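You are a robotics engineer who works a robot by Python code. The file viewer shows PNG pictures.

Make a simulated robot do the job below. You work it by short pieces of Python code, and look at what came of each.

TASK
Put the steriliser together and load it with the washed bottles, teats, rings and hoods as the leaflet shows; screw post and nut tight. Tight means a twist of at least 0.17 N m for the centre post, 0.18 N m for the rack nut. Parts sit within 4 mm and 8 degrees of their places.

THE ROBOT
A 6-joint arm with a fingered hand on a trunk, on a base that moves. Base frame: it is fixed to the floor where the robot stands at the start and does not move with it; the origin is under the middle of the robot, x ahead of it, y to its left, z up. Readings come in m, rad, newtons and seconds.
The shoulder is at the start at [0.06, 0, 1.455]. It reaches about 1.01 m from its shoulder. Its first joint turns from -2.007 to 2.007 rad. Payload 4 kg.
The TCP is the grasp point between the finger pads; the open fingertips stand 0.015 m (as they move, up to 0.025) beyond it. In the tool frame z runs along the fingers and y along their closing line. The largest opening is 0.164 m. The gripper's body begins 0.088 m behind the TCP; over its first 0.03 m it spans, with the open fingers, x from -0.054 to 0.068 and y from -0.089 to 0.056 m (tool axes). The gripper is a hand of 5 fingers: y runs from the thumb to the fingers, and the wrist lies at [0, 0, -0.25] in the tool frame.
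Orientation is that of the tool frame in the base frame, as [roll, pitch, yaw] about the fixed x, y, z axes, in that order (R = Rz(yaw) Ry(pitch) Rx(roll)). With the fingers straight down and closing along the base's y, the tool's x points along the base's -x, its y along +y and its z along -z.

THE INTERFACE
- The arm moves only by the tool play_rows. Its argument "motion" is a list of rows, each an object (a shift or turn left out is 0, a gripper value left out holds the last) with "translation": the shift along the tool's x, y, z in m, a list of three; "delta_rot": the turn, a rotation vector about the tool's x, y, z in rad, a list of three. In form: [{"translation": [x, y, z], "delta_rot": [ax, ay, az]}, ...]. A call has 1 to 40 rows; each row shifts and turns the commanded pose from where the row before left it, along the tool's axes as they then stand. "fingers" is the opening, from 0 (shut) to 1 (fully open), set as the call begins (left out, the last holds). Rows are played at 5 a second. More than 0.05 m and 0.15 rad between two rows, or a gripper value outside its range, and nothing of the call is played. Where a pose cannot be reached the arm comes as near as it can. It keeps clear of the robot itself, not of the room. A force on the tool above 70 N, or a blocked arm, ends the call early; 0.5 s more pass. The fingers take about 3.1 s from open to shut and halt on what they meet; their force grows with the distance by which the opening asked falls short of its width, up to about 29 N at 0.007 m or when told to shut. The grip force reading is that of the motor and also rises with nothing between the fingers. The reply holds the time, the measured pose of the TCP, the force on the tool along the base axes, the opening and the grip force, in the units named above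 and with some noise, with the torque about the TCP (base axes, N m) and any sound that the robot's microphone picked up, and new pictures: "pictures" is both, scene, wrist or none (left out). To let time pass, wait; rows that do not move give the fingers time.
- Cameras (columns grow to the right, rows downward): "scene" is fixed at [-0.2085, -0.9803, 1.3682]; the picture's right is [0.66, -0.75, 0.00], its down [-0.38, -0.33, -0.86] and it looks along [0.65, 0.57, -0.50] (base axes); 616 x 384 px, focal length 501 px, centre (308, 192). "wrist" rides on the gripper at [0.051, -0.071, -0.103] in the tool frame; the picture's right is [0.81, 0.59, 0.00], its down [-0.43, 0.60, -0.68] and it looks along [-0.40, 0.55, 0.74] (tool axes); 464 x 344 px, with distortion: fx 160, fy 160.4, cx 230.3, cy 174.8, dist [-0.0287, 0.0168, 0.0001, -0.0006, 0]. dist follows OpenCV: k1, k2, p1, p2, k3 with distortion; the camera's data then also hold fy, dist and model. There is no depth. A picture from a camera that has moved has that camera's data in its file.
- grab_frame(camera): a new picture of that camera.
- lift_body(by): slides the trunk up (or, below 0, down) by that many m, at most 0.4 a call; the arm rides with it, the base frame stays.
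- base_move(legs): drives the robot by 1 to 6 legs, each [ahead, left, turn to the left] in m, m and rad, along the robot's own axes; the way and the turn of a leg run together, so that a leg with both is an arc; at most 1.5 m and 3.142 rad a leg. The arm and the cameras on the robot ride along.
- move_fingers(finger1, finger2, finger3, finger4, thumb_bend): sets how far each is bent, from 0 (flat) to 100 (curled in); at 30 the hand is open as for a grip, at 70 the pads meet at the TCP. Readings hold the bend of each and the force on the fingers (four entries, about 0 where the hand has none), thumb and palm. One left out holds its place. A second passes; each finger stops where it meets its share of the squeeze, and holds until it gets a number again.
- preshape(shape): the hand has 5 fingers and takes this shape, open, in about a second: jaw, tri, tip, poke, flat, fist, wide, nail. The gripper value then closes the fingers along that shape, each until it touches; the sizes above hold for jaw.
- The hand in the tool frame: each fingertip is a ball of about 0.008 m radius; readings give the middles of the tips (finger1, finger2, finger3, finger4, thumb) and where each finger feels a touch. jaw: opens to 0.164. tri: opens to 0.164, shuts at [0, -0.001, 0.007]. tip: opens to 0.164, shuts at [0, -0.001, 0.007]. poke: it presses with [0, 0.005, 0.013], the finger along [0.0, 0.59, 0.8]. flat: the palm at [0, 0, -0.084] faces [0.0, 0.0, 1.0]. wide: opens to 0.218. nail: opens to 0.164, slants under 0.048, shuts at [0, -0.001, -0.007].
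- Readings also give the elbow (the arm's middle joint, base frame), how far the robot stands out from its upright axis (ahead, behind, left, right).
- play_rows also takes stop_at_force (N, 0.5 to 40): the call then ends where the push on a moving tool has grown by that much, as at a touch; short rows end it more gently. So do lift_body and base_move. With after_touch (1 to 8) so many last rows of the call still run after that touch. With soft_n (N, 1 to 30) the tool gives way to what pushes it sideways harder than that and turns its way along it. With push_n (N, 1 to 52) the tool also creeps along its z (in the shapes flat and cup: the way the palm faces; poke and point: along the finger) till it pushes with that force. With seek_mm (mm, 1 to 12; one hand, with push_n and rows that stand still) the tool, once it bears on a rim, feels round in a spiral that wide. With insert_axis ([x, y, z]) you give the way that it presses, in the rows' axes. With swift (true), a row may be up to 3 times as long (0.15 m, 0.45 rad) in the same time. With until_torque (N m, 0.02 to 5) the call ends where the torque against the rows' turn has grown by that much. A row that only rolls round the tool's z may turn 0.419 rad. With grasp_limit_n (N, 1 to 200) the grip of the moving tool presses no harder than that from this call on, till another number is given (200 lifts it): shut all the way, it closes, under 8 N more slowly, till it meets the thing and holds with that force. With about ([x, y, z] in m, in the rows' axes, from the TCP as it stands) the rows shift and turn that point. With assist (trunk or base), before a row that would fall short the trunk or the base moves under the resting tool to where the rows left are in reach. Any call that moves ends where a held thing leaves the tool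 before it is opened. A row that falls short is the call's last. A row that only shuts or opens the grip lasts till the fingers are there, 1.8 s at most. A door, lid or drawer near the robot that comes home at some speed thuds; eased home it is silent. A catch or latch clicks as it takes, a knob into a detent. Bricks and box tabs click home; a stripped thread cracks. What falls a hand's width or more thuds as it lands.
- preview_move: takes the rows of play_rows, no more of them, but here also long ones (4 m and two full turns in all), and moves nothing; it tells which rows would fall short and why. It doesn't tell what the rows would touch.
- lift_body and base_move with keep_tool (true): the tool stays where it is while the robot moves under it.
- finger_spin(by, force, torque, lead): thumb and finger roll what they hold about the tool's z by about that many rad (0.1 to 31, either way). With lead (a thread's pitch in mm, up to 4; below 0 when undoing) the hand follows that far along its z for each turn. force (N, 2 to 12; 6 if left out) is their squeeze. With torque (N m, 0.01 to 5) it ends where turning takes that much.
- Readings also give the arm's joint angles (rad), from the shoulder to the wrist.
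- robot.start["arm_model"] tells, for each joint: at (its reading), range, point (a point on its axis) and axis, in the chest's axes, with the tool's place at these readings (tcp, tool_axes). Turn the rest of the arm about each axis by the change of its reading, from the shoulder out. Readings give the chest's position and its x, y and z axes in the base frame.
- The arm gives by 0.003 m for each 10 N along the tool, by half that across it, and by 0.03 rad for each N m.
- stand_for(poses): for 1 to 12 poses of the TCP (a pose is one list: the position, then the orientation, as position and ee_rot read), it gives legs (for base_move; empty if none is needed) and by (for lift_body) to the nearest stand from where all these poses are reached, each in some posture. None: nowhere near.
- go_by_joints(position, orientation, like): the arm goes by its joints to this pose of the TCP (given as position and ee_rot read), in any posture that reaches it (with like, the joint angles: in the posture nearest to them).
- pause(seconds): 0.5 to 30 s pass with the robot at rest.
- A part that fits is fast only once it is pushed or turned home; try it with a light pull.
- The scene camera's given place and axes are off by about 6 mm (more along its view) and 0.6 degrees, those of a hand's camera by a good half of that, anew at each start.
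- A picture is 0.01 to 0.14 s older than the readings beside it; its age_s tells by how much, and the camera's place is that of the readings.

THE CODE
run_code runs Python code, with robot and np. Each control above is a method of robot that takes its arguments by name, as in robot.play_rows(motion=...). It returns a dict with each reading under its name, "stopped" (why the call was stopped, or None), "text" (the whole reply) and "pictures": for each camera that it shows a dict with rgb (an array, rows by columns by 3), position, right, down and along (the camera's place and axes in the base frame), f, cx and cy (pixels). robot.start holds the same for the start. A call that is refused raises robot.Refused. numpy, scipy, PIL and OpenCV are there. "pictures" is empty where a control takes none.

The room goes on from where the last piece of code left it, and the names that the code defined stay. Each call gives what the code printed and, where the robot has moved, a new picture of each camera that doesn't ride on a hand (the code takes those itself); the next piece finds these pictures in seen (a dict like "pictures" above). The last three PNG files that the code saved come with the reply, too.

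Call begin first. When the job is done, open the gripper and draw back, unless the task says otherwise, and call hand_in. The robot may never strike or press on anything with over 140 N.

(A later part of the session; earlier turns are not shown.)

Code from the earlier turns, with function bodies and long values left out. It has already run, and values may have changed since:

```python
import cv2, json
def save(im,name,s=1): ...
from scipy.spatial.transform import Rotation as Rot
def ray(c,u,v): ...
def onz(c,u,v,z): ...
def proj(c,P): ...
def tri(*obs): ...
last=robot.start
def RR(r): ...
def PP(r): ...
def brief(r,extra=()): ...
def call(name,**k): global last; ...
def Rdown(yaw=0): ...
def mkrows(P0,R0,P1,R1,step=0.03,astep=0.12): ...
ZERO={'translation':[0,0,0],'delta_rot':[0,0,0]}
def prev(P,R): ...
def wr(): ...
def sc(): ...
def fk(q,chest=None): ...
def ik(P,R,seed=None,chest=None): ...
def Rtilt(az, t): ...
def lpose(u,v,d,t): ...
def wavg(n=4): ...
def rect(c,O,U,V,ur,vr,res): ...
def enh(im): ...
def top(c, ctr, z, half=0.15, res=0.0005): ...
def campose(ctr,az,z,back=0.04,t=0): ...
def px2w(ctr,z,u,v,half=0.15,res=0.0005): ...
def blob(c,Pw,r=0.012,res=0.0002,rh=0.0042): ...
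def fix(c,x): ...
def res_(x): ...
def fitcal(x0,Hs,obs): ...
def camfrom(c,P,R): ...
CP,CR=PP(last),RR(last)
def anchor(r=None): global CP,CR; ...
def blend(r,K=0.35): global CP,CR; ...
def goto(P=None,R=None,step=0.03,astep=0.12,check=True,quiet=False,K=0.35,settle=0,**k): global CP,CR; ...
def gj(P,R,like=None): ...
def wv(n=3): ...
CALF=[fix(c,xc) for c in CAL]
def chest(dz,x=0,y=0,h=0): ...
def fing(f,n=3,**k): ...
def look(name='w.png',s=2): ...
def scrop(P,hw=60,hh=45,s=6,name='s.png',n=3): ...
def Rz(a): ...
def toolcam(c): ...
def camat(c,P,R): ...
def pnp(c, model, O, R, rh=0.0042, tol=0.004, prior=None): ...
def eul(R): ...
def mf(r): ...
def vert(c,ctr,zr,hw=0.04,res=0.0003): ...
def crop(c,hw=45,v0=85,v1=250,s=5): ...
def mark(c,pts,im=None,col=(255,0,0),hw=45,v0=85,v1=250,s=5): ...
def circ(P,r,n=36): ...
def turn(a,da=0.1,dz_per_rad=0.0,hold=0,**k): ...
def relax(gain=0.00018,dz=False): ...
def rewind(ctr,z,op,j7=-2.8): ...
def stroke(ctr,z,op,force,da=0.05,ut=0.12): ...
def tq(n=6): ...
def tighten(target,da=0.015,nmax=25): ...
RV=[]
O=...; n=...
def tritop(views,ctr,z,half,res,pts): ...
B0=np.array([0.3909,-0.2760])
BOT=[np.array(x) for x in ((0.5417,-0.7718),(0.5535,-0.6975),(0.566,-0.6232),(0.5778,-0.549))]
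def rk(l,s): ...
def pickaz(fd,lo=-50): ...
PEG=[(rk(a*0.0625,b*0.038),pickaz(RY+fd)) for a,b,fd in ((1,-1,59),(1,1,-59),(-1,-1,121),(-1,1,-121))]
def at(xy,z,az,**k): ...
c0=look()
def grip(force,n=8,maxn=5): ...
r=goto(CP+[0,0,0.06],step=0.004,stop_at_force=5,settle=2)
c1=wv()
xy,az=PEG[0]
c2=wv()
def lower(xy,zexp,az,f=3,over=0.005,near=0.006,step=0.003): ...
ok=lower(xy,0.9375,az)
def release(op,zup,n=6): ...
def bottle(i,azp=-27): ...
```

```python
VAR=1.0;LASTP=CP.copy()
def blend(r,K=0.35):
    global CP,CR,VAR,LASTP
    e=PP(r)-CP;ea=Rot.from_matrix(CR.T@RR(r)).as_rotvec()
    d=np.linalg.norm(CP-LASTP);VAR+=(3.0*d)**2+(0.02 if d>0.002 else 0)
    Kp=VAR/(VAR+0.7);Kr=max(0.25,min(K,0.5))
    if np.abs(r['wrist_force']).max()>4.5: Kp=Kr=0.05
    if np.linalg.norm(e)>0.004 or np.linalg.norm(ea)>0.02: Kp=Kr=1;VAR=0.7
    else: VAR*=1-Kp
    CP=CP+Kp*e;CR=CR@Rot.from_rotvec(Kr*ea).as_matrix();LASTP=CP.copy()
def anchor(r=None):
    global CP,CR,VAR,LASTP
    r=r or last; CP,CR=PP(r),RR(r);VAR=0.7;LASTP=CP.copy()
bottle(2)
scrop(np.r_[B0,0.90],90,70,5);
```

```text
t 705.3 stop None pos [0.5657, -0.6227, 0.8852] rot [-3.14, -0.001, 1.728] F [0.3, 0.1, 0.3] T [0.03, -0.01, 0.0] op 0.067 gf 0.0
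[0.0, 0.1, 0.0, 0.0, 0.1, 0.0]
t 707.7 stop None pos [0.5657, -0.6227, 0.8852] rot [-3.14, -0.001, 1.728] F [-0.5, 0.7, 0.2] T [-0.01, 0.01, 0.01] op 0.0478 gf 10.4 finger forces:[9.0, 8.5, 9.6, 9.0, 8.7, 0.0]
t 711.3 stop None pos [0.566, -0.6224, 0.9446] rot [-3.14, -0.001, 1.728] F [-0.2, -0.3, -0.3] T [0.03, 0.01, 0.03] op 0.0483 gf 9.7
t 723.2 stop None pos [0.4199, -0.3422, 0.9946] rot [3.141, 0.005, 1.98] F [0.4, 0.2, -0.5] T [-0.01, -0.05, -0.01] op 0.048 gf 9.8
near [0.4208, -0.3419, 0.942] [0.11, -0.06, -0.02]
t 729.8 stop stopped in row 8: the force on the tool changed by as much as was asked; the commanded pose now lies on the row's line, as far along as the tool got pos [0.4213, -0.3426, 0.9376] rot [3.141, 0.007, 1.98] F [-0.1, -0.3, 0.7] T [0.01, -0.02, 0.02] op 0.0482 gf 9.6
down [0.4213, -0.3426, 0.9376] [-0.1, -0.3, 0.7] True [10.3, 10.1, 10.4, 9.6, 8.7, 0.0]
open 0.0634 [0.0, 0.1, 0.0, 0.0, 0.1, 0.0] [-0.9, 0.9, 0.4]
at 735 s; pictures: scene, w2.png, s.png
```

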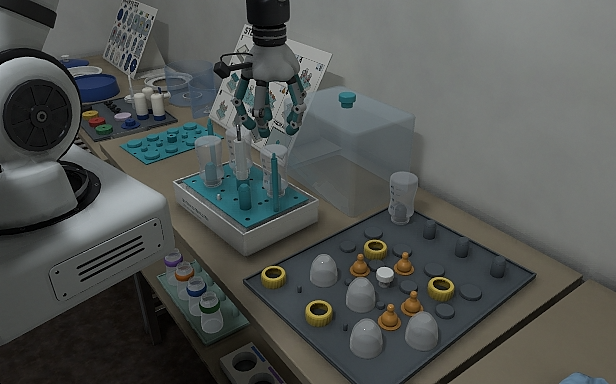

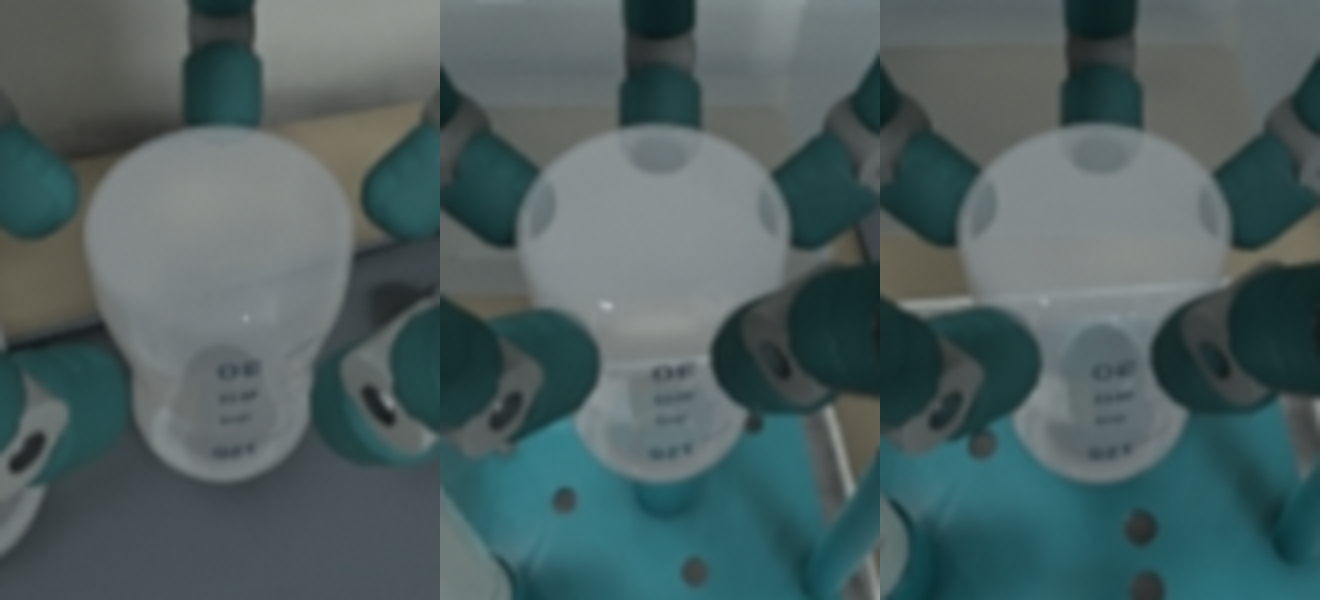

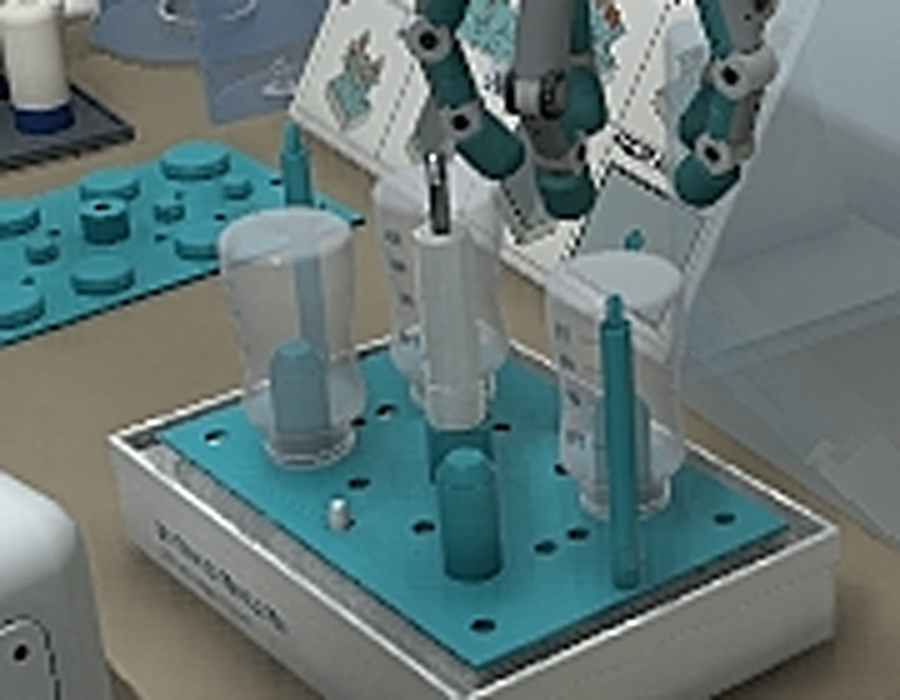

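```python
azp=-31;i=3
goto([CP[0],CP[1],1.05],quiet=True)
at((0.45,-0.60),1.05,azp,quiet=True)
fing(0.40,2)
at(BOT[i]+[0,-0.03],1.02,azp,quiet=True)
at(BOT[i]+[0,-0.03],0.925,azp,quiet=True,step=0.015)
at(BOT[i],0.915,azp,step=0.003,stop_at_force=2.5,settle=2)
at(BOT[i],0.884,azp,step=0.003,stop_at_force=2.5,settle=2);print(last['finger forces'])
c0=look();scrop(np.r_[BOT[i],0.90],70,70,6);
```

```text
t 745.4 stop None pos [0.5795, -0.5492, 0.9139] rot [3.141, -0.005, 1.654] F [-0.2, -0.4, -0.6] T [-0.01, -0.01, -0.01] op 0.0645 gf 0.0
t 748.2 stop None pos [0.5773, -0.5491, 0.8841] rot [3.141, 0.004, 1.654] F [-0.4, 0.5, 0.0] T [-0.01, 0.0, 0.0] op 0.0645 gf 0.1
[0.0, 0.0, 0.1, 0.0, 0.0, 0.0]
at 748 s; pictures: scene, w.png, s.png
```

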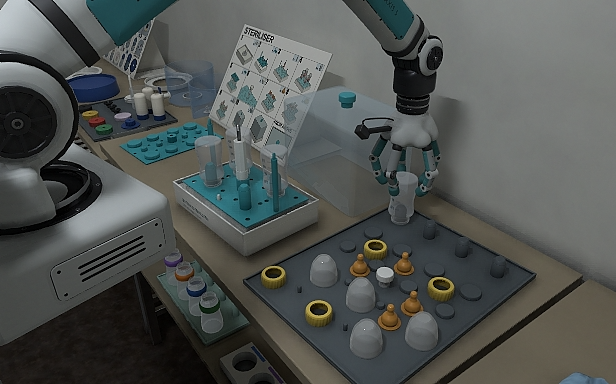

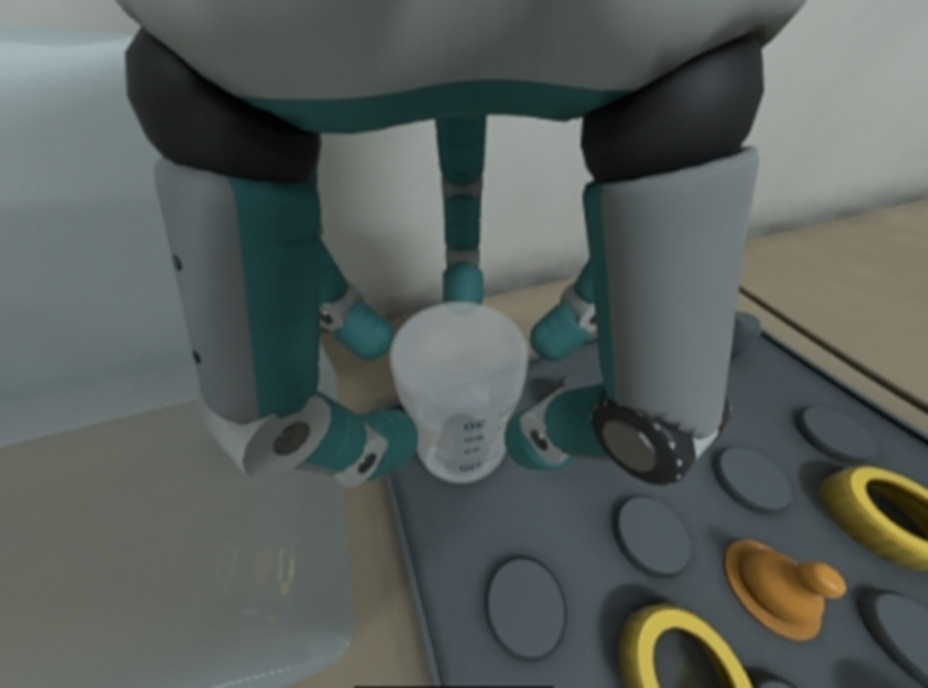

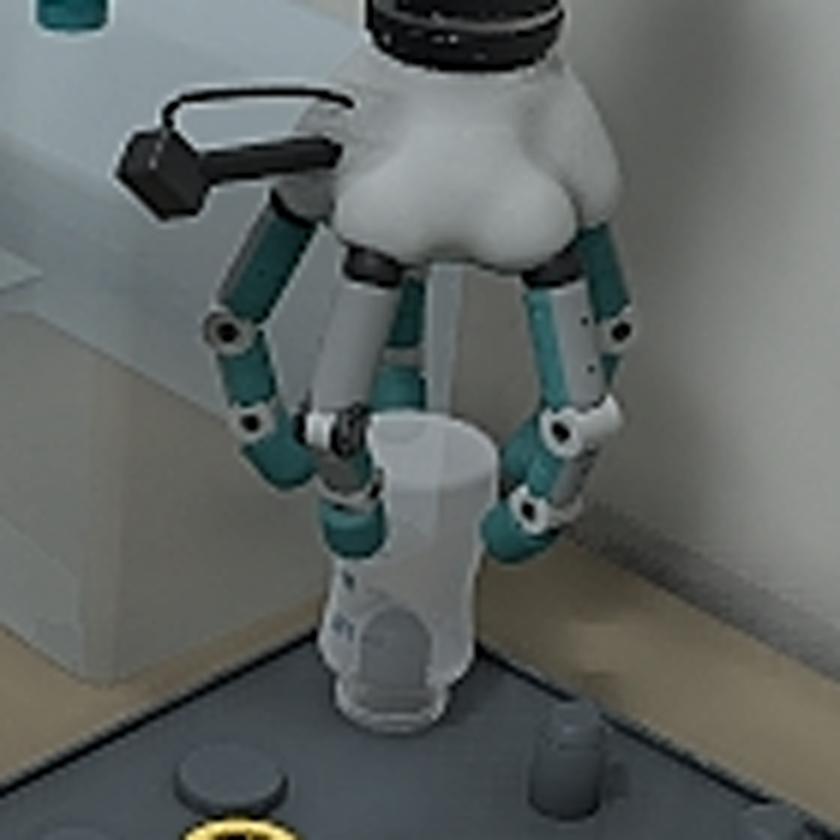

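```python
r=grip(10);assert 0.045<r['opening']<0.055
r=goto(CP+[0,0,0.06],step=0.004,stop_at_force=4,settle=2)
at(BOT[i]+[-0.01,-0.03],1.02,azp,step=0.02,quiet=True)
at((0.45,-0.62),1.10,azp,step=0.02,quiet=True)
xy,az=PEG[i]
at(xy,1.10,az,step=0.02,quiet=True,settle=1)
at(xy,0.995,az,step=0.01,stop_at_force=3,settle=2)
ok=lower(xy,0.9365,az);assert ok
release(0.39,1.0)
goto([CP[0],CP[1],1.05],quiet=True)
fing(0.0,3);call('preshape',shape='fist')
RV2=[]
for az,back in ((-7,0.06),(-100,0.06),(-180,0.06)):
    P,R=campose(B0,az,1.15,back);goto(P,R,quiet=True,settle=2);RV2.append(wv())
def draw(im,ctr,half,res,P,r,col=(255,0,0)):
    im=np.ascontiguousarray(im)
    for p_ in circ([P[0],P[1],0],r,40):
        cv2.circle(im,(int(round((ctr[1]+half-p_[1])/res)),int(round((ctr[0]+half-p_[0])/res))),1,col,-1)
    return im
ims=[]
for c in RV2:
    im=top(c,B0,0.941,0.13,0.0004)
    for xy,_ in PEG: im=draw(im,B0,0.13,0.0004,xy,0.027)
    ims.append(im)
save(np.hstack(ims),'r.png');scrop(np.r_[B0,0.90],90,70,5);
```

```text
t 751.0 stop None pos [0.5774, -0.5492, 0.8843] rot [3.139, 0.004, 1.654] F [0.6, -0.1, 0.8] T [0.01, 0.0, 0.0] op 0.0491 gf 10.0 finger forces:[9.5, 9.1, 9.4, 9.4, 8.2, 0.0]
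t 754.9 stop None pos [0.5787, -0.5497, 0.9422] rot [3.139, 0.004, 1.654] F [0.0, 0.5, -0.3] T [0.04, -0.01, 0.05] op 0.0481 gf 10.0
t 767.7 stop None pos [0.3453, -0.3333, 0.9934] rot [-3.138, 0.0, 1.533] F [0.5, -0.7, -0.3] T [0.04, 0.0, -0.01] op 0.0483 gf 9.9
near [0.3455, -0.3341, 0.9429] [-0.1, 0.08, -0.24]
t 774.6 stop stopped in row 10: the force on the tool changed by as much as was asked; the commanded pose now lies on the row's line, as far along as the tool got pos [0.3451, -0.3334, 0.9361] rot [-3.138, 0.0, 1.533] F [0.3, 0.1, 0.8] T [-0.03, -0.02, -0.02] op 0.0483 gf 9.6
down [0.3451, -0.3334, 0.9361] [0.3, 0.1, 0.8] True [10.1, 9.7, 10.6, 10.1, 8.0, 0.0]
open 0.064 [0.1, 0.0, 0.0, 0.0, 0.0, 0.0] [-0.7, -0.7, 0.3]
at 794 s; pictures: scene, r.png, s.png
```

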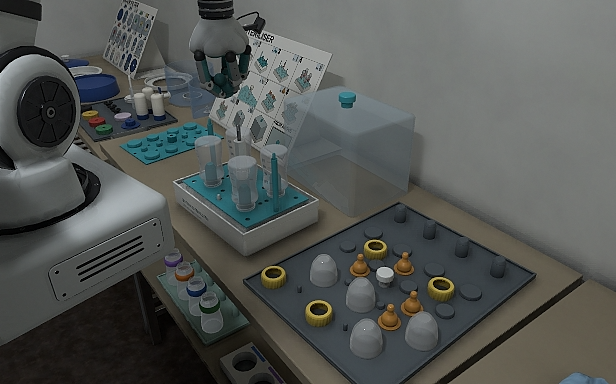

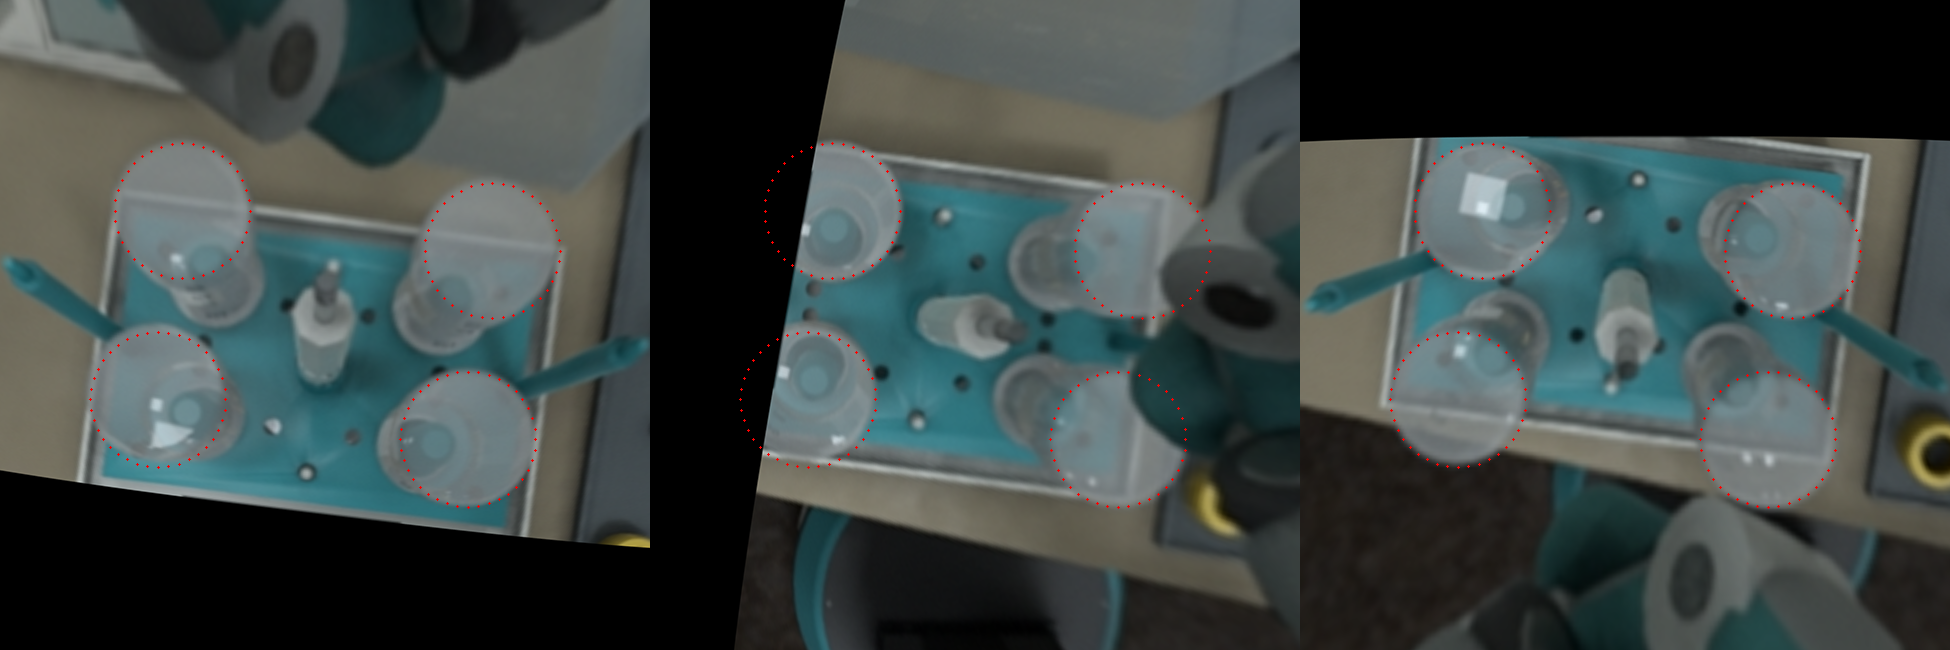

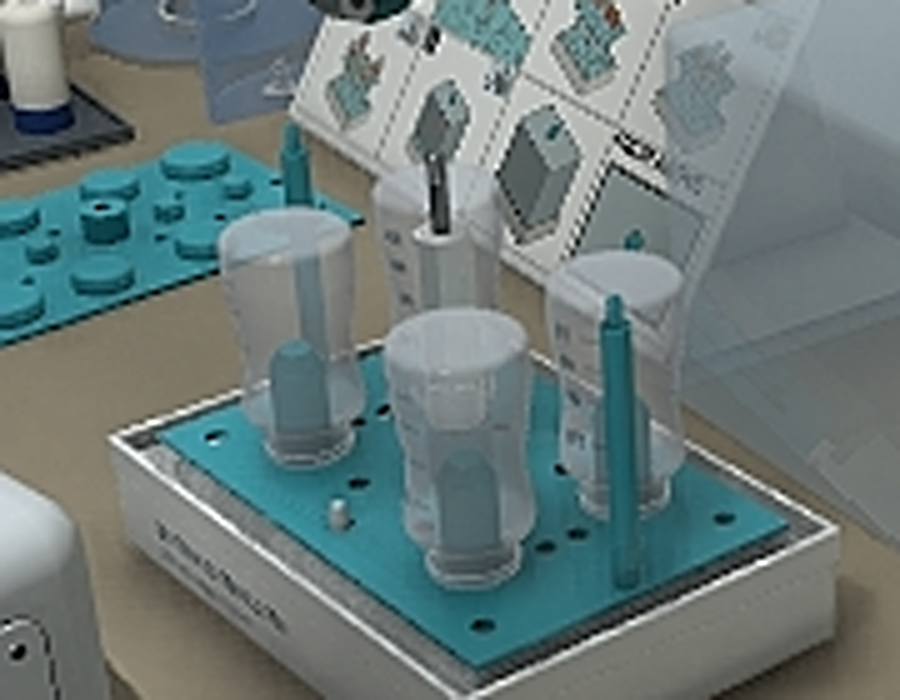

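```python
at((0.38,-0.27),1.07,-100,quiet=True)
h=last['robot x, y, heading'];d=Rot.from_euler('z',-h[2]).apply([-0.05-h[0],-0.15-h[1],0])
r=call('base_move',legs=[[float(d[0]),float(d[1]),0]]);anchor();brief(r,['robot x, y, heading','joint angles'])
U0=np.array([0.503,0.149])
UV=[]
at((0.48,0.13),1.0,-100,quiet=True)
for az,back in ((-190,0.07),(-100,0.07),(-10,0.07),(80,0.07)):
    P,R=campose(U0,az,1.03,back);print(P,ik(P,R))
    goto(P,R,quiet=True,settle=2);UV.append(wv())
ims=[top(c,U0,0.789,0.16,0.0004) for c in UV]
save(np.vstack([np.hstack(ims[:2]),np.hstack(ims[2:])]),'r.png')
```

```text
t 799.9 stop None pos [0.4414, 0.0273, 1.0706] rot [-3.141, 0.0, 0.453] F [-0.1, -0.4, 0.4] T [-0.01, 0.02, -0.01] op 0.0 gf 0.0 robot x, y, heading:[-0.0524, -0.1524, -0.005] joint angles:[-0.393, 0.234, 0.0, 1.969, 0.0, 0.937, 1.506]
[0.4858 0.1516 0.927 ] (array([-0.4997,  0.6798,  0.    ,  1.7117,  0.1555,  0.7345,  3.002 ]), 0.0386)
time: 804.5
position: [0.487, 0.1482, 0.9385]
ee_rot: [3.14, 0.0, -0.885]
wrist_force: [-0.2, 0.6, 0.6]
wrist_torque: [0.0, -0.02, -0.02]
opening: 0.0
finger_force: 0.0
shape: fist
bend: [91.0, 83.0, 83.0, 91.0, 100.0]
finger forces: [0.0, 0.0, 0.0, 0.1, 0.1, 0.0]
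fingertips: [[-0.0173, -0.0079, -0.0324], [0.0058, -0.023, -0.0137], [0.0089, -0.0004, -0.017], [0.0137, 0.0158, -0.0306], [0.0004, 0.0218, -0.0498]]
joint angles: [-0.562, 0.67, 0.0, 1.684, 0.003, 0.787, 3.009]
elbow: [0.2186, -0.0206, 1.4462]
out of reach, approached as far as the arm can: row 13 (row 13: joint 6 at its end (1 is at the shoulder); short by 0.006 m and 0.122 rad)
joints allow a turn about the tool's z of: [0.0, -5.934]
trunk travel left (down, up): [-0.723, 0.267]
robot x, y, heading: [-0.0524, -0.1524, -0.005]
stands out: [0.656, 0.348, 0.361, 0.319]
chest position: [-0.0533, -0.1489, 1.1943]
chest axes: [[1.0, -0.0047, -0.0015], [0.0047, 1.0, -0.002], [0.0015, 0.002, 1.0]]
Traceback (most recent call last):
  File "code48", line 10, in <module>
    goto(P,R,quiet=True,settle=2);UV.append(wv())
    ~~~~^^^^^^^^^^^^^^^^^^^^^^^^^
  File "code17", line 24, in goto
    print(r['text']); raise RuntimeError(f'goto off {e:.4f} {ea:.3f}')
                      ^^^^^^^^^^^^^^^^^^^^^^^^^^^^^^^^^^^^^^^^^^^^^^^^
RuntimeError: goto off 0.0120 0.232
at 804 s; pictures: scene
```

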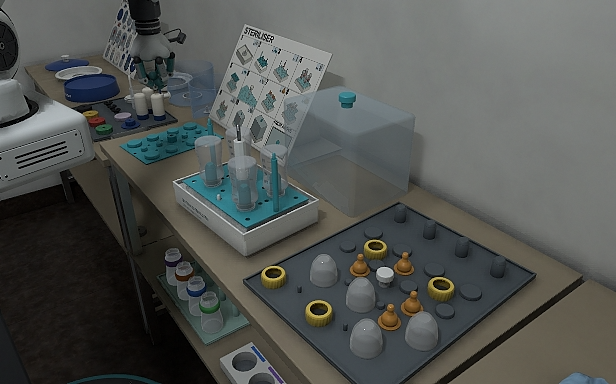

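```python
anchor()
for az,back in ((-165,0.07),(-90,0.07),(-5,0.07),(85,0.07)):
    P,R=campose(U0,az,1.03,back);print(P,ik(P,R))
    goto(P,R,quiet=True,settle=2);UV.append(wv())
ims=[top(c,U0,0.789,0.16,0.0004) for c in UV]
save(np.vstack([np.hstack(ims[:2]),np.hstack(ims[2:])]),'r.png')
```

```text
[0.4863 0.144  0.927 ] (array([-0.5521,  0.6831,  0.    ,  1.6936,  0.0021,  0.7619,  2.7975]), 0.0)
[0.5035 0.1316 0.927 ] (array([-0.5178,  0.7014,  0.    ,  1.6603,  0.0022,  0.777 ,  1.454 ]), 0.0)
[0.5204 0.148  0.927 ] (array([-0.5279,  0.7519,  0.    ,  1.5674,  0.0019,  0.8193, -0.0191]), 0.0)
[0.504  0.1664 0.927 ] (array([-0.5689,  0.7415,  0.    ,  1.5862,  0.0018,  0.8107, -1.5488]), 0.0)
at 816 s; pictures: scene, r.png
```

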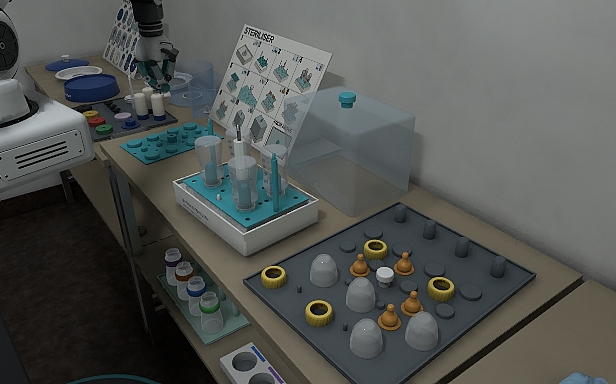

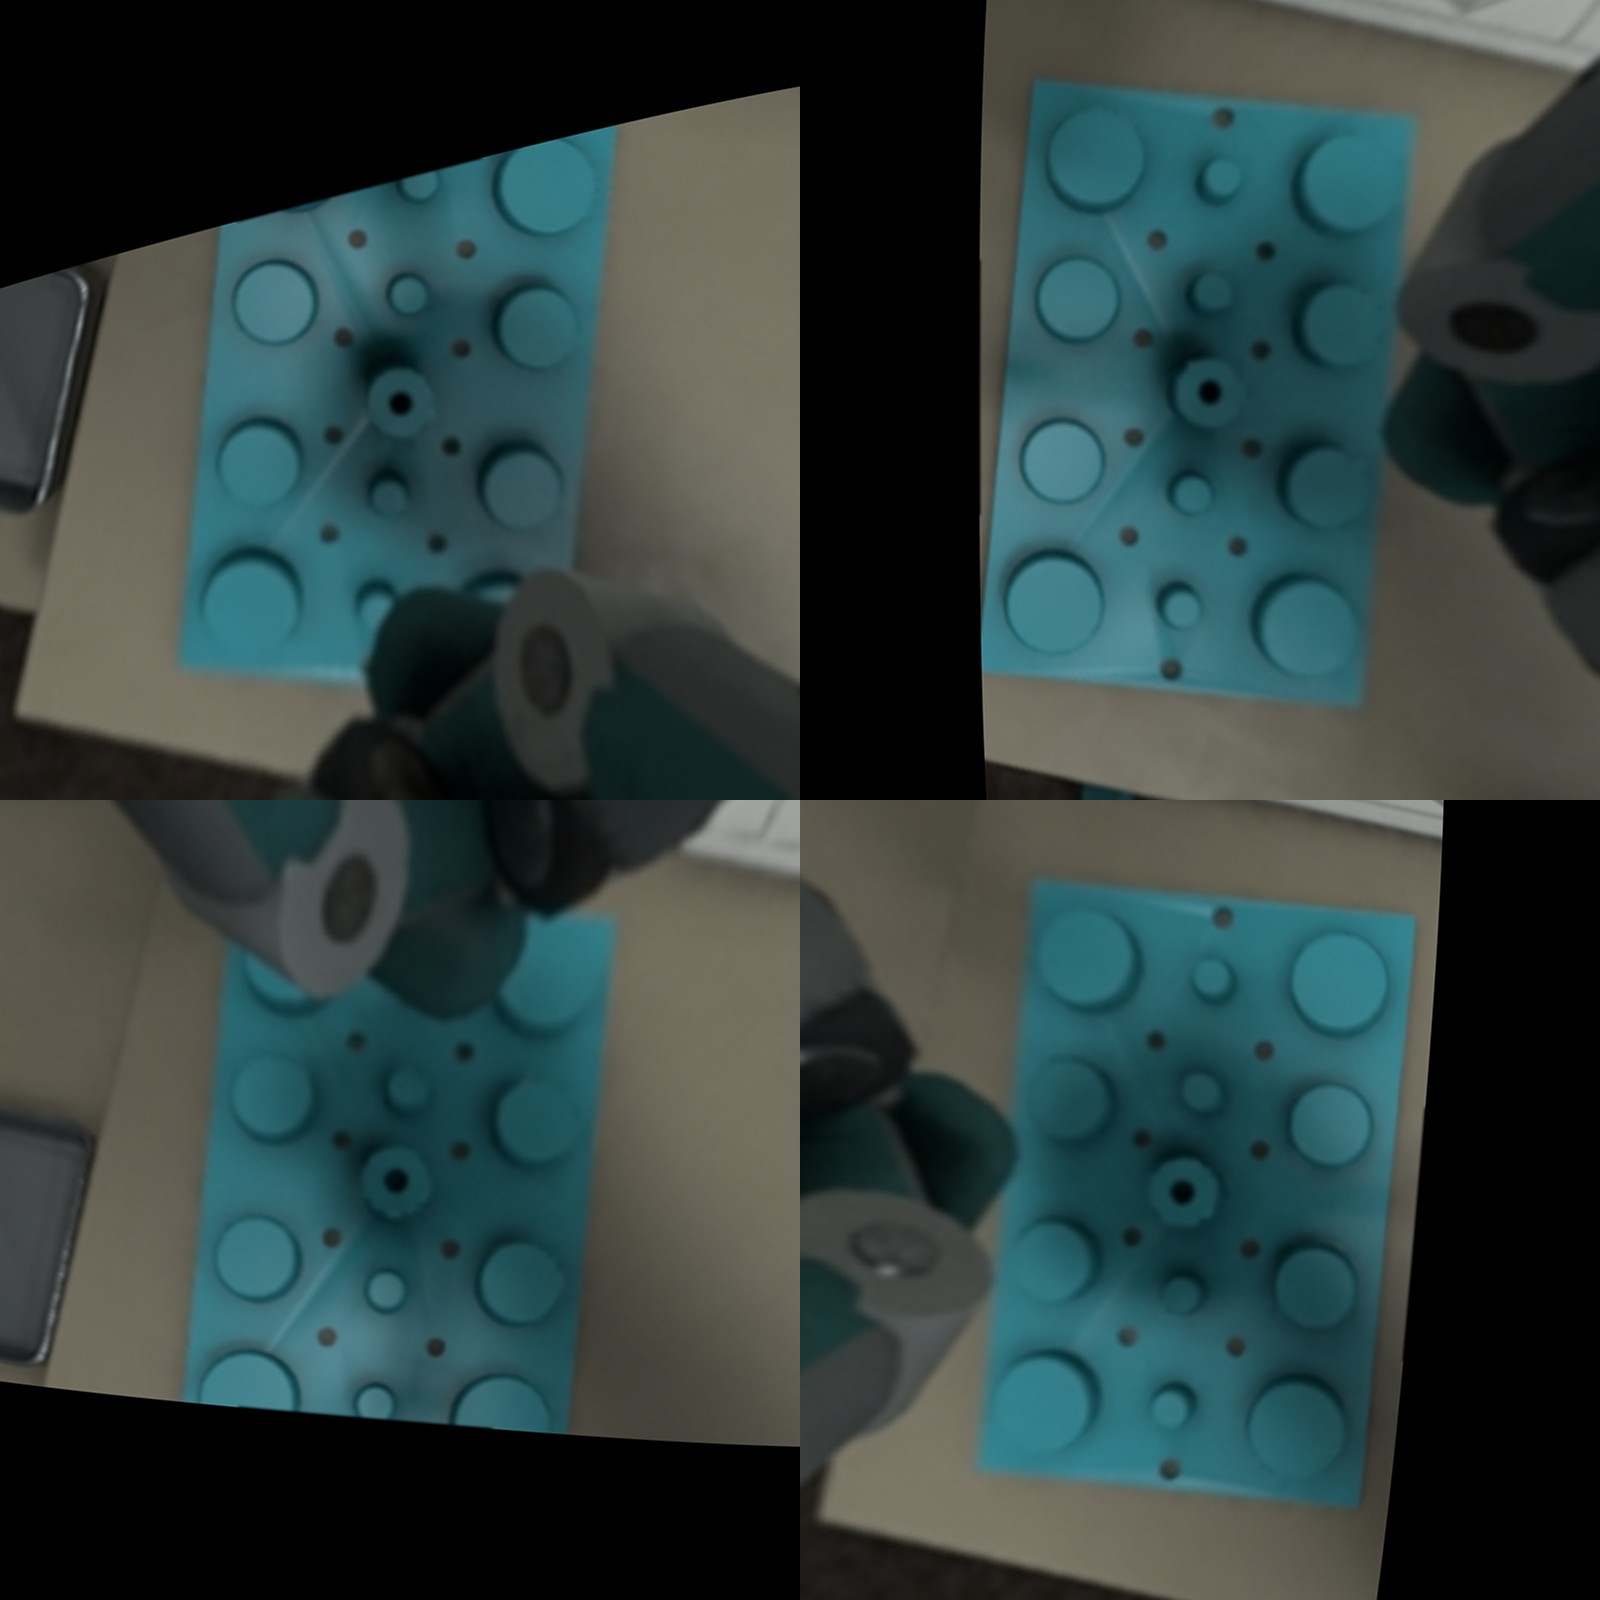

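```python
hp=[(424,118),(371,669),(357,240),(465,250),(343,338),(461,349),(334,437),(452,448),(329,536),(438,546)]
UH=[]
for h in hp:
    h0=px2w(U0,0.789,*h,0.16,0.0004);obs=[]
    for c in UV+CALF[12:16]:
        b=blob(c,h0,r=0.009,rh=0.0036)
        if b is not None and np.linalg.norm(onz(c,*b,0.789)-h0)<0.003: obs.append((c,*b))
    P,e=tri(*obs) if len(obs)>1 else (h0,[]);UH.append(P);print(P,e)
UH=np.array(UH);UC=UH[2:].mean(0);print(UC,UH[:2].mean(0))
d=UH[0]-UH[1];d2=UH[[2,3]].mean(0)-UH[[8,9]].mean(0);print(np.degrees(np.arctan2(d[1],d[0])),np.linalg.norm(d),np.degrees(np.arctan2(d2[1],d2[0])))
print((UH-UC)@Rz(-5.5))
print('hub',tritop(UV,U0,0.789,0.16,0.0004,{0:(401,403),1:(410,392),2:(396,381),3:(382,392)}))
for pts in ({0:(10,263),2:(11,305)},{0:(643,344),2:(646,389)},{0:(325,277),1:(367,329),2:(326,371)}):
    print(tritop(RV2,B0,0.941,0.13,0.0004,pts))
ims=[top(c,B0,0.966,0.13,0.0004) for c in RV2+RV[:3]]
for i in range(6):
    for xy in (rk(0.1107,0),rk(-0.1107,0)): ims[i]=draw(ims[i],B0,0.13,0.0004,xy,0.004)
save(np.vstack([np.hstack(ims[:3]),np.hstack(ims[3:])]),'r.png')
```

```text
[0.6155 0.1396 0.79  ] [0.0006, 0.0001, 0.0011, 0.0007]
[0.3941 0.1608 0.7871] [0.0007, 0.001, 0.0004, 0.0013]
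[0.5671 0.1662 0.7875] [0.0004, 0.0003, 0.0005, 0.0008, 0.0015, 0.0018]
[0.5625 0.1229 0.7891] [0.0007, 0.0001, 0.0008, 0.0006, 0.0011, 0.0007, 0.0013]
[0.5274 0.1706 0.7932] [0.0003, 0.0003]
[0.523  0.1245 0.7879] [0.0006, 0.0003, 0.0005, 0.0009, 0.0017, 0.0006, 0.0011, 0.0018]
[0.4882 0.1755 0.7882] [0.0006, 0.0001, 0.0007, 0.0009, 0.0017, 0.0006, 0.0008, 0.0021]
[0.4835 0.1282 0.7878] [0.0006, 0.0004, 0.0007, 0.0009, 0.0016, 0.0005, 0.0009, 0.002]
[0.448  0.1777 0.7869] [0.0009, 0.0006, 0.0009, 0.0011, 0.0002, 0.0008, 0.0013]
[0.4442 0.134  0.7873] [0.001, 0.0005, 0.0008, 0.0009, 0.0015, 0.0006, 0.0009, 0.0018]
[0.5055 0.15   0.7885] [0.5048 0.1502 0.7886]
-5.464538040030157 0.22241763602755527 -5.468829198836184
[[ 0.1105  0.0003  0.0015]
 [-0.1119  0.0001 -0.0014]
 [ 0.0598  0.0221 -0.001 ]
 [ 0.0594 -0.0215  0.0006]
 [ 0.0199  0.0227  0.0047]
 [ 0.0198 -0.0237 -0.0006]
 [-0.0197  0.0237 -0.0003]
 [-0.0198 -0.0237 -0.0007]
 [-0.0599  0.0222 -0.0016]
 [-0.0594 -0.0217 -0.0011]]
hub (array([0.5058, 0.1504, 0.8064]), [0.0008, 0.0004, 0.0006, 0.0006])
(array([ 0.405 , -0.1661,  0.968 ]), [0.0004, 0.0004])
(array([ 0.3766, -0.3858,  0.9696]), [0.0008, 0.0008])
(array([ 0.3914, -0.2752,  0.9926]), [0.0007, 0.0007, 0.0012])
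at 816 s; pictures: r.png
```

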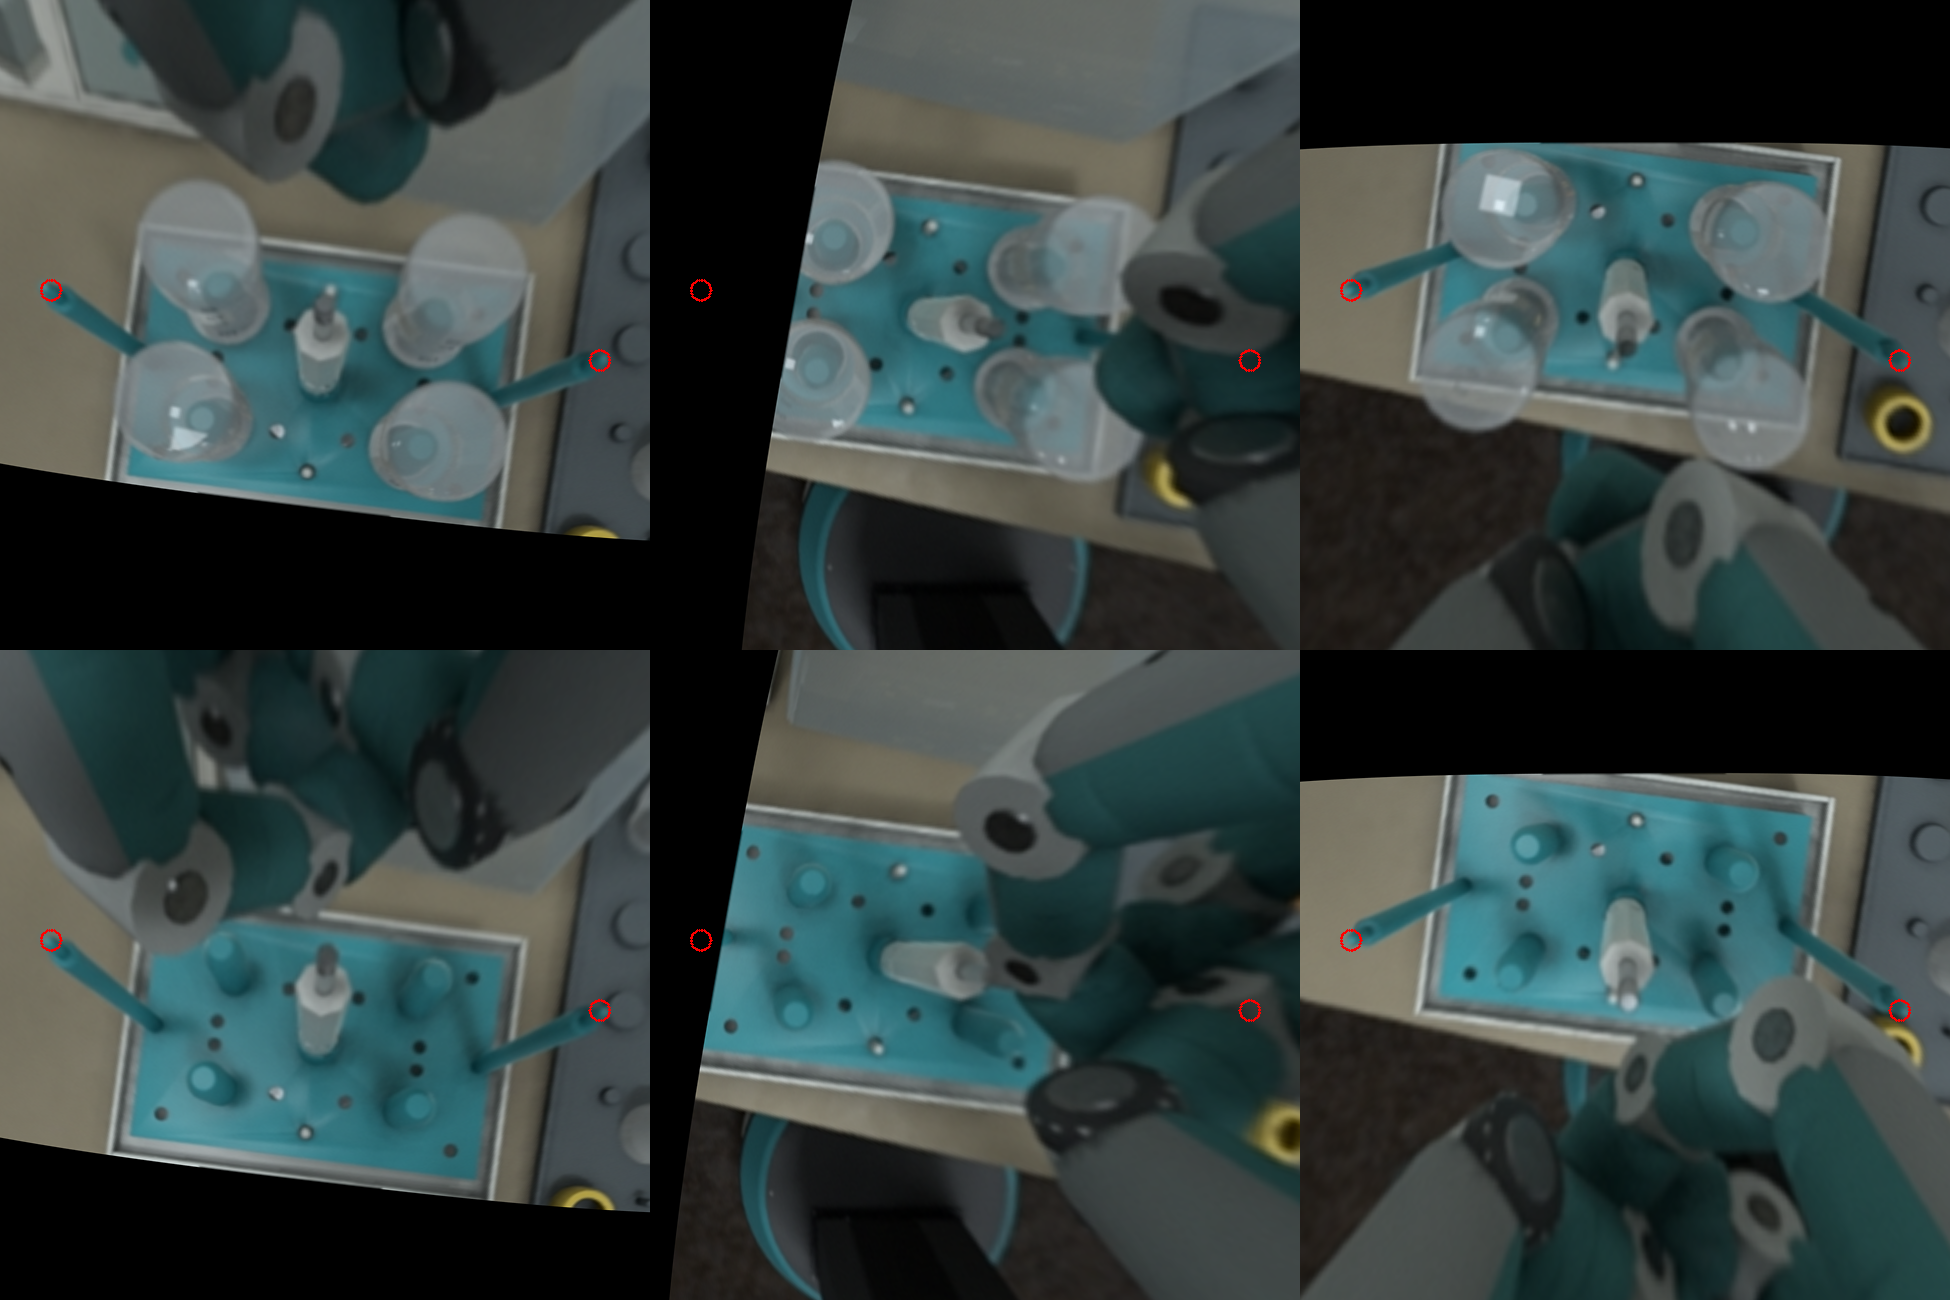

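```python
UC=np.array([0.5057,0.1503,0.788]);UY=-5.47;RY=82.65
UM=np.array([[a*0.111,0,0] for a in(1,-1)]+[[a*l,b*s,0] for l,s in((0.0596,0.0219),(0.0198,0.0237)) for a in(1,-1) for b in(1,-1)])
at(UC,0.93,UY-90,quiet=True)
call('preshape',shape='jaw');fing(0.225,6)
at(UC,0.84,UY-90,quiet=True,step=0.015,settle=2)
at(UC,0.815,UY-90,quiet=True,step=0.004,settle=2,stop_at_force=3)
at(UC,0.805,UY-90,step=0.002,settle=2,stop_at_force=3);print(last['finger forces'])
c=look();O,R,n,e=pnp(c,UM,UC,Rz(UY),rh=0.0036);print(O,eul(R),n,e,c['P'])
```

```text
time: 819.4
position: [0.5027, 0.1594, 0.9273]
ee_rot: [-3.14, -0.014, -1.122]
wrist_force: [0.0, 0.5, 0.1]
wrist_torque: [-0.01, 0.03, 0.02]
opening: 0.0
finger_force: 0.1
shape: fist
bend: [91.0, 83.0, 83.0, 91.0, 100.0]
finger forces: [0.0, 0.0, 0.0, 0.0, 0.0, 0.0]
fingertips: [[-0.0173, -0.0079, -0.0324], [0.0058, -0.023, -0.0137], [0.0094, -0.0007, -0.0173], [0.0137, 0.0158, -0.0306], [0.0, 0.022, -0.0492]]
joint angles: [-0.569, 0.733, 0.0, 1.6, -0.017, 0.805, -3.014]
elbow: [0.2281, -0.0107, 1.4317]
out of reach, approached as far as the arm can: row 14 (row 14: joint 6 at its end (1 is at the shoulder); short by 0.001 m and 0.105 rad)
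joints allow a turn about the tool's z of: [5.934, 0.0]
trunk travel left (down, up): [-0.723, 0.267]
robot x, y, heading: [-0.0524, -0.1524, -0.005]
stands out: [0.67, 0.348, 0.376, 0.319]
chest position: [-0.0532, -0.1488, 1.1943]
chest axes: [[1.0, -0.0047, -0.0016], [0.0047, 1.0, -0.002], [0.0016, 0.002, 1.0]]
Traceback (most recent call last):
  File "code51", line 4, in <module>
    at(UC,0.93,UY-90,quiet=True)
    ~~^^^^^^^^^^^^^^^^^^^^^^^^^^
  File "code41", line 8, in at
    def at(xy,z,az,**k): return goto([xy[0],xy[1],z],Rtilt(az,0),**k)
                                ~~~~^^^^^^^^^^^^^^^^^^^^^^^^^^^^^^^^^
  File "code17", line 24, in goto
    print(r['text']); raise RuntimeError(f'goto off {e:.4f} {ea:.3f}')
                      ^^^^^^^^^^^^^^^^^^^^^^^^^^^^^^^^^^^^^^^^^^^^^^^^
RuntimeError: goto off 0.0100 1.655
at 819 s; pictures: scene
```

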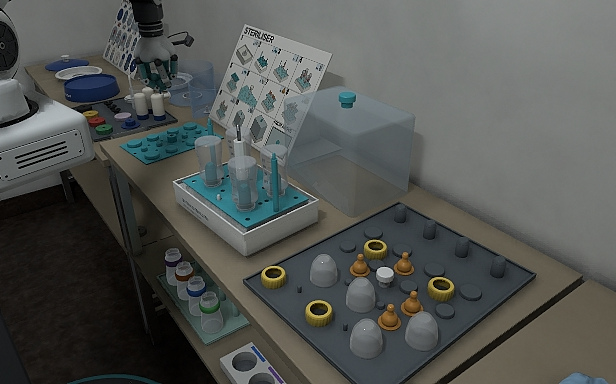

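```python
anchor()
def curaz(): return float(np.degrees(np.arctan2(*(CR@np.array([-0.5878,0.809,0]))[[1,0]])))
def turnplan(xy,az):
    q=last['joint angles'];h=last['robot x, y, heading']
    sh=np.array(h[:2])+0.06*np.array([np.cos(h[2]),np.sin(h[2])])
    a0=np.arctan2(*(CP[:2]-sh)[::-1]);a1=np.arctan2(*(np.array(xy[:2])-sh)[::-1])
    d=(az-curaz()+180)%360-180
    j=q[6]-np.radians(d)+(a1-a0)
    if j>2.95: d+=360;j-=2*np.pi
    elif j<-2.95: d-=360;j+=2*np.pi
    assert abs(j)<2.96,'wrist range'
    return d
def at(xy,z,az,**k):
    d=turnplan(xy,az)
    if abs(d)>170:
        a0=curaz();P0=CP.copy();P1=np.array([xy[0],xy[1],z])
        for s in (1/3,2/3): goto(P0+(P1-P0)*s,Rtilt(a0+d*s,0),**{**k,'quiet':True,'settle':0})
    return goto([xy[0],xy[1],z],Rtilt(az,0),**k)
at(UC,0.93,UY-90,quiet=True)
call('preshape',shape='jaw');fing(0.225,6)
at(UC,0.84,UY-90,quiet=True,step=0.015,settle=2)
at(UC,0.815,UY-90,quiet=True,step=0.004,settle=2,stop_at_force=3)
at(UC,0.805,UY-90,step=0.002,settle=2,stop_at_force=3);print(last['finger forces'])
c=look();O,R,n,e=pnp(c,UM,UC,Rz(UY),rh=0.0036);print(O,eul(R),n,e,c['P'])
```

```text
t 839.2 stop None pos [0.5059, 0.1509, 0.804] rot [3.141, 0.0, 0.533] F [-0.7, -0.6, -0.4] T [-0.03, -0.01, -0.02] op 0.0386 gf 0.1
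[0.1, 0.1, 0.1, 0.0, 0.0, 0.0]
Traceback (most recent call last):
  File "code52", line 25, in <module>
    c=look();O,R,n,e=pnp(c,UM,UC,Rz(UY),rh=0.0036);print(O,eul(R),n,e,c['P'])
                     ~~~^^^^^^^^^^^^^^^^^^^^^^^^^^
  File "code22", line 17, in pnp
    o=least_squares(f,np.zeros(6),x_scale=0.001,loss='soft_l1',f_scale=0.4)
  File "code22", line 16, in f
    return np.r_[np.concatenate([proj(c,O+x[:3]+Rn@m)-b for m,b in obs]),x[:3]*20,x[3:]*3]
                 ~~~~~~~~~~~~~~^^^^^^^^^^^^^^^^^^^^^^^^^^^^^^^^^^^^^^^^^
ValueError: need at least one array to concatenate
at 839 s; pictures: scene, w.png
```

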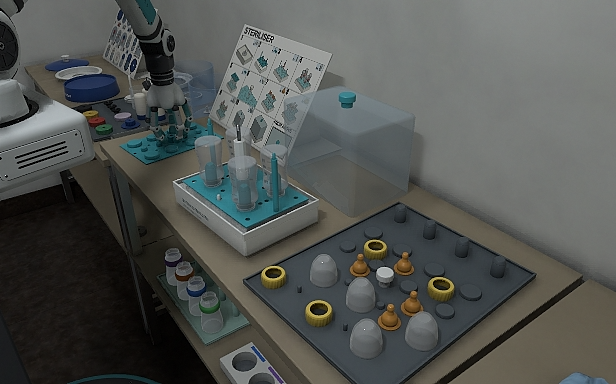

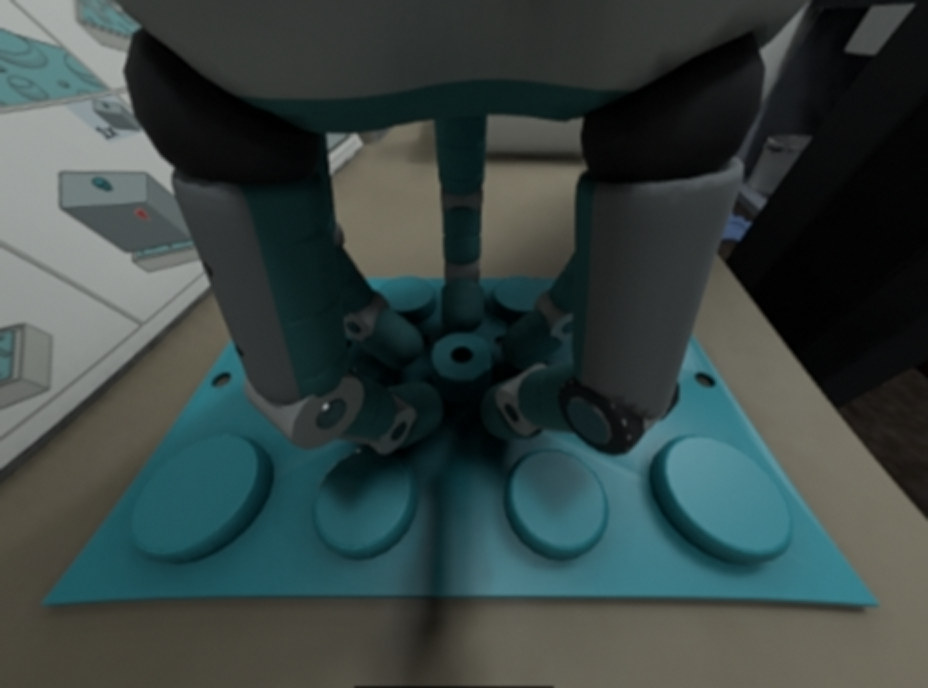

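```python
cU0=c
grip(25)
r=goto(CP+[0,0,0.02],step=0.003,settle=4);print(mf(r))
cU1=wv()
def flat_in_tool(c,dz,hw=0.14,res=0.0002):
    # rectify on the plane dz beyond the TCP, in hand axes
    t=toolcam(c);f=np.array([-0.5878,0.809,0]);u=np.cross(f,[0,0,-1.])
    return rect(t,np.array([0,0,dz]),u,f,(-hw,hw),(-0.09,0.03),res)
im=np.vstack([flat_in_tool(cU0,0.0162),flat_in_tool(cU1,0.0162)])
im=np.clip(im*1.8,0,255).astype(np.uint8)
for y0 in (0,600):
    for x in (-0.111,0,0.111): cv2.drawMarker(im,(int(700+x/0.0002),150+y0),(255,0,0),cv2.MARKER_CROSS,12,1)
save(im,'w.png')
```

```text
t 847.2 stop None pos [0.5059, 0.1509, 0.8036] rot [3.14, 0.002, 0.533] F [-1.4, 0.0, 0.4] T [-0.05, 0.03, 0.01] op 0.023 gf 17.4 finger forces:[15.2, 16.7, 15.4, 15.8, 16.5, 0.0]
t 849.5 stop None pos [0.5058, 0.1505, 0.8265] rot [3.141, 0.0, 0.533] F [1.1, -0.4, -1.8] T [-0.04, 0.02, 0.01] op 0.0232 gf 24.6
[-0.01, -0.09, -1.61]
at 850 s; pictures: scene, w.png
```

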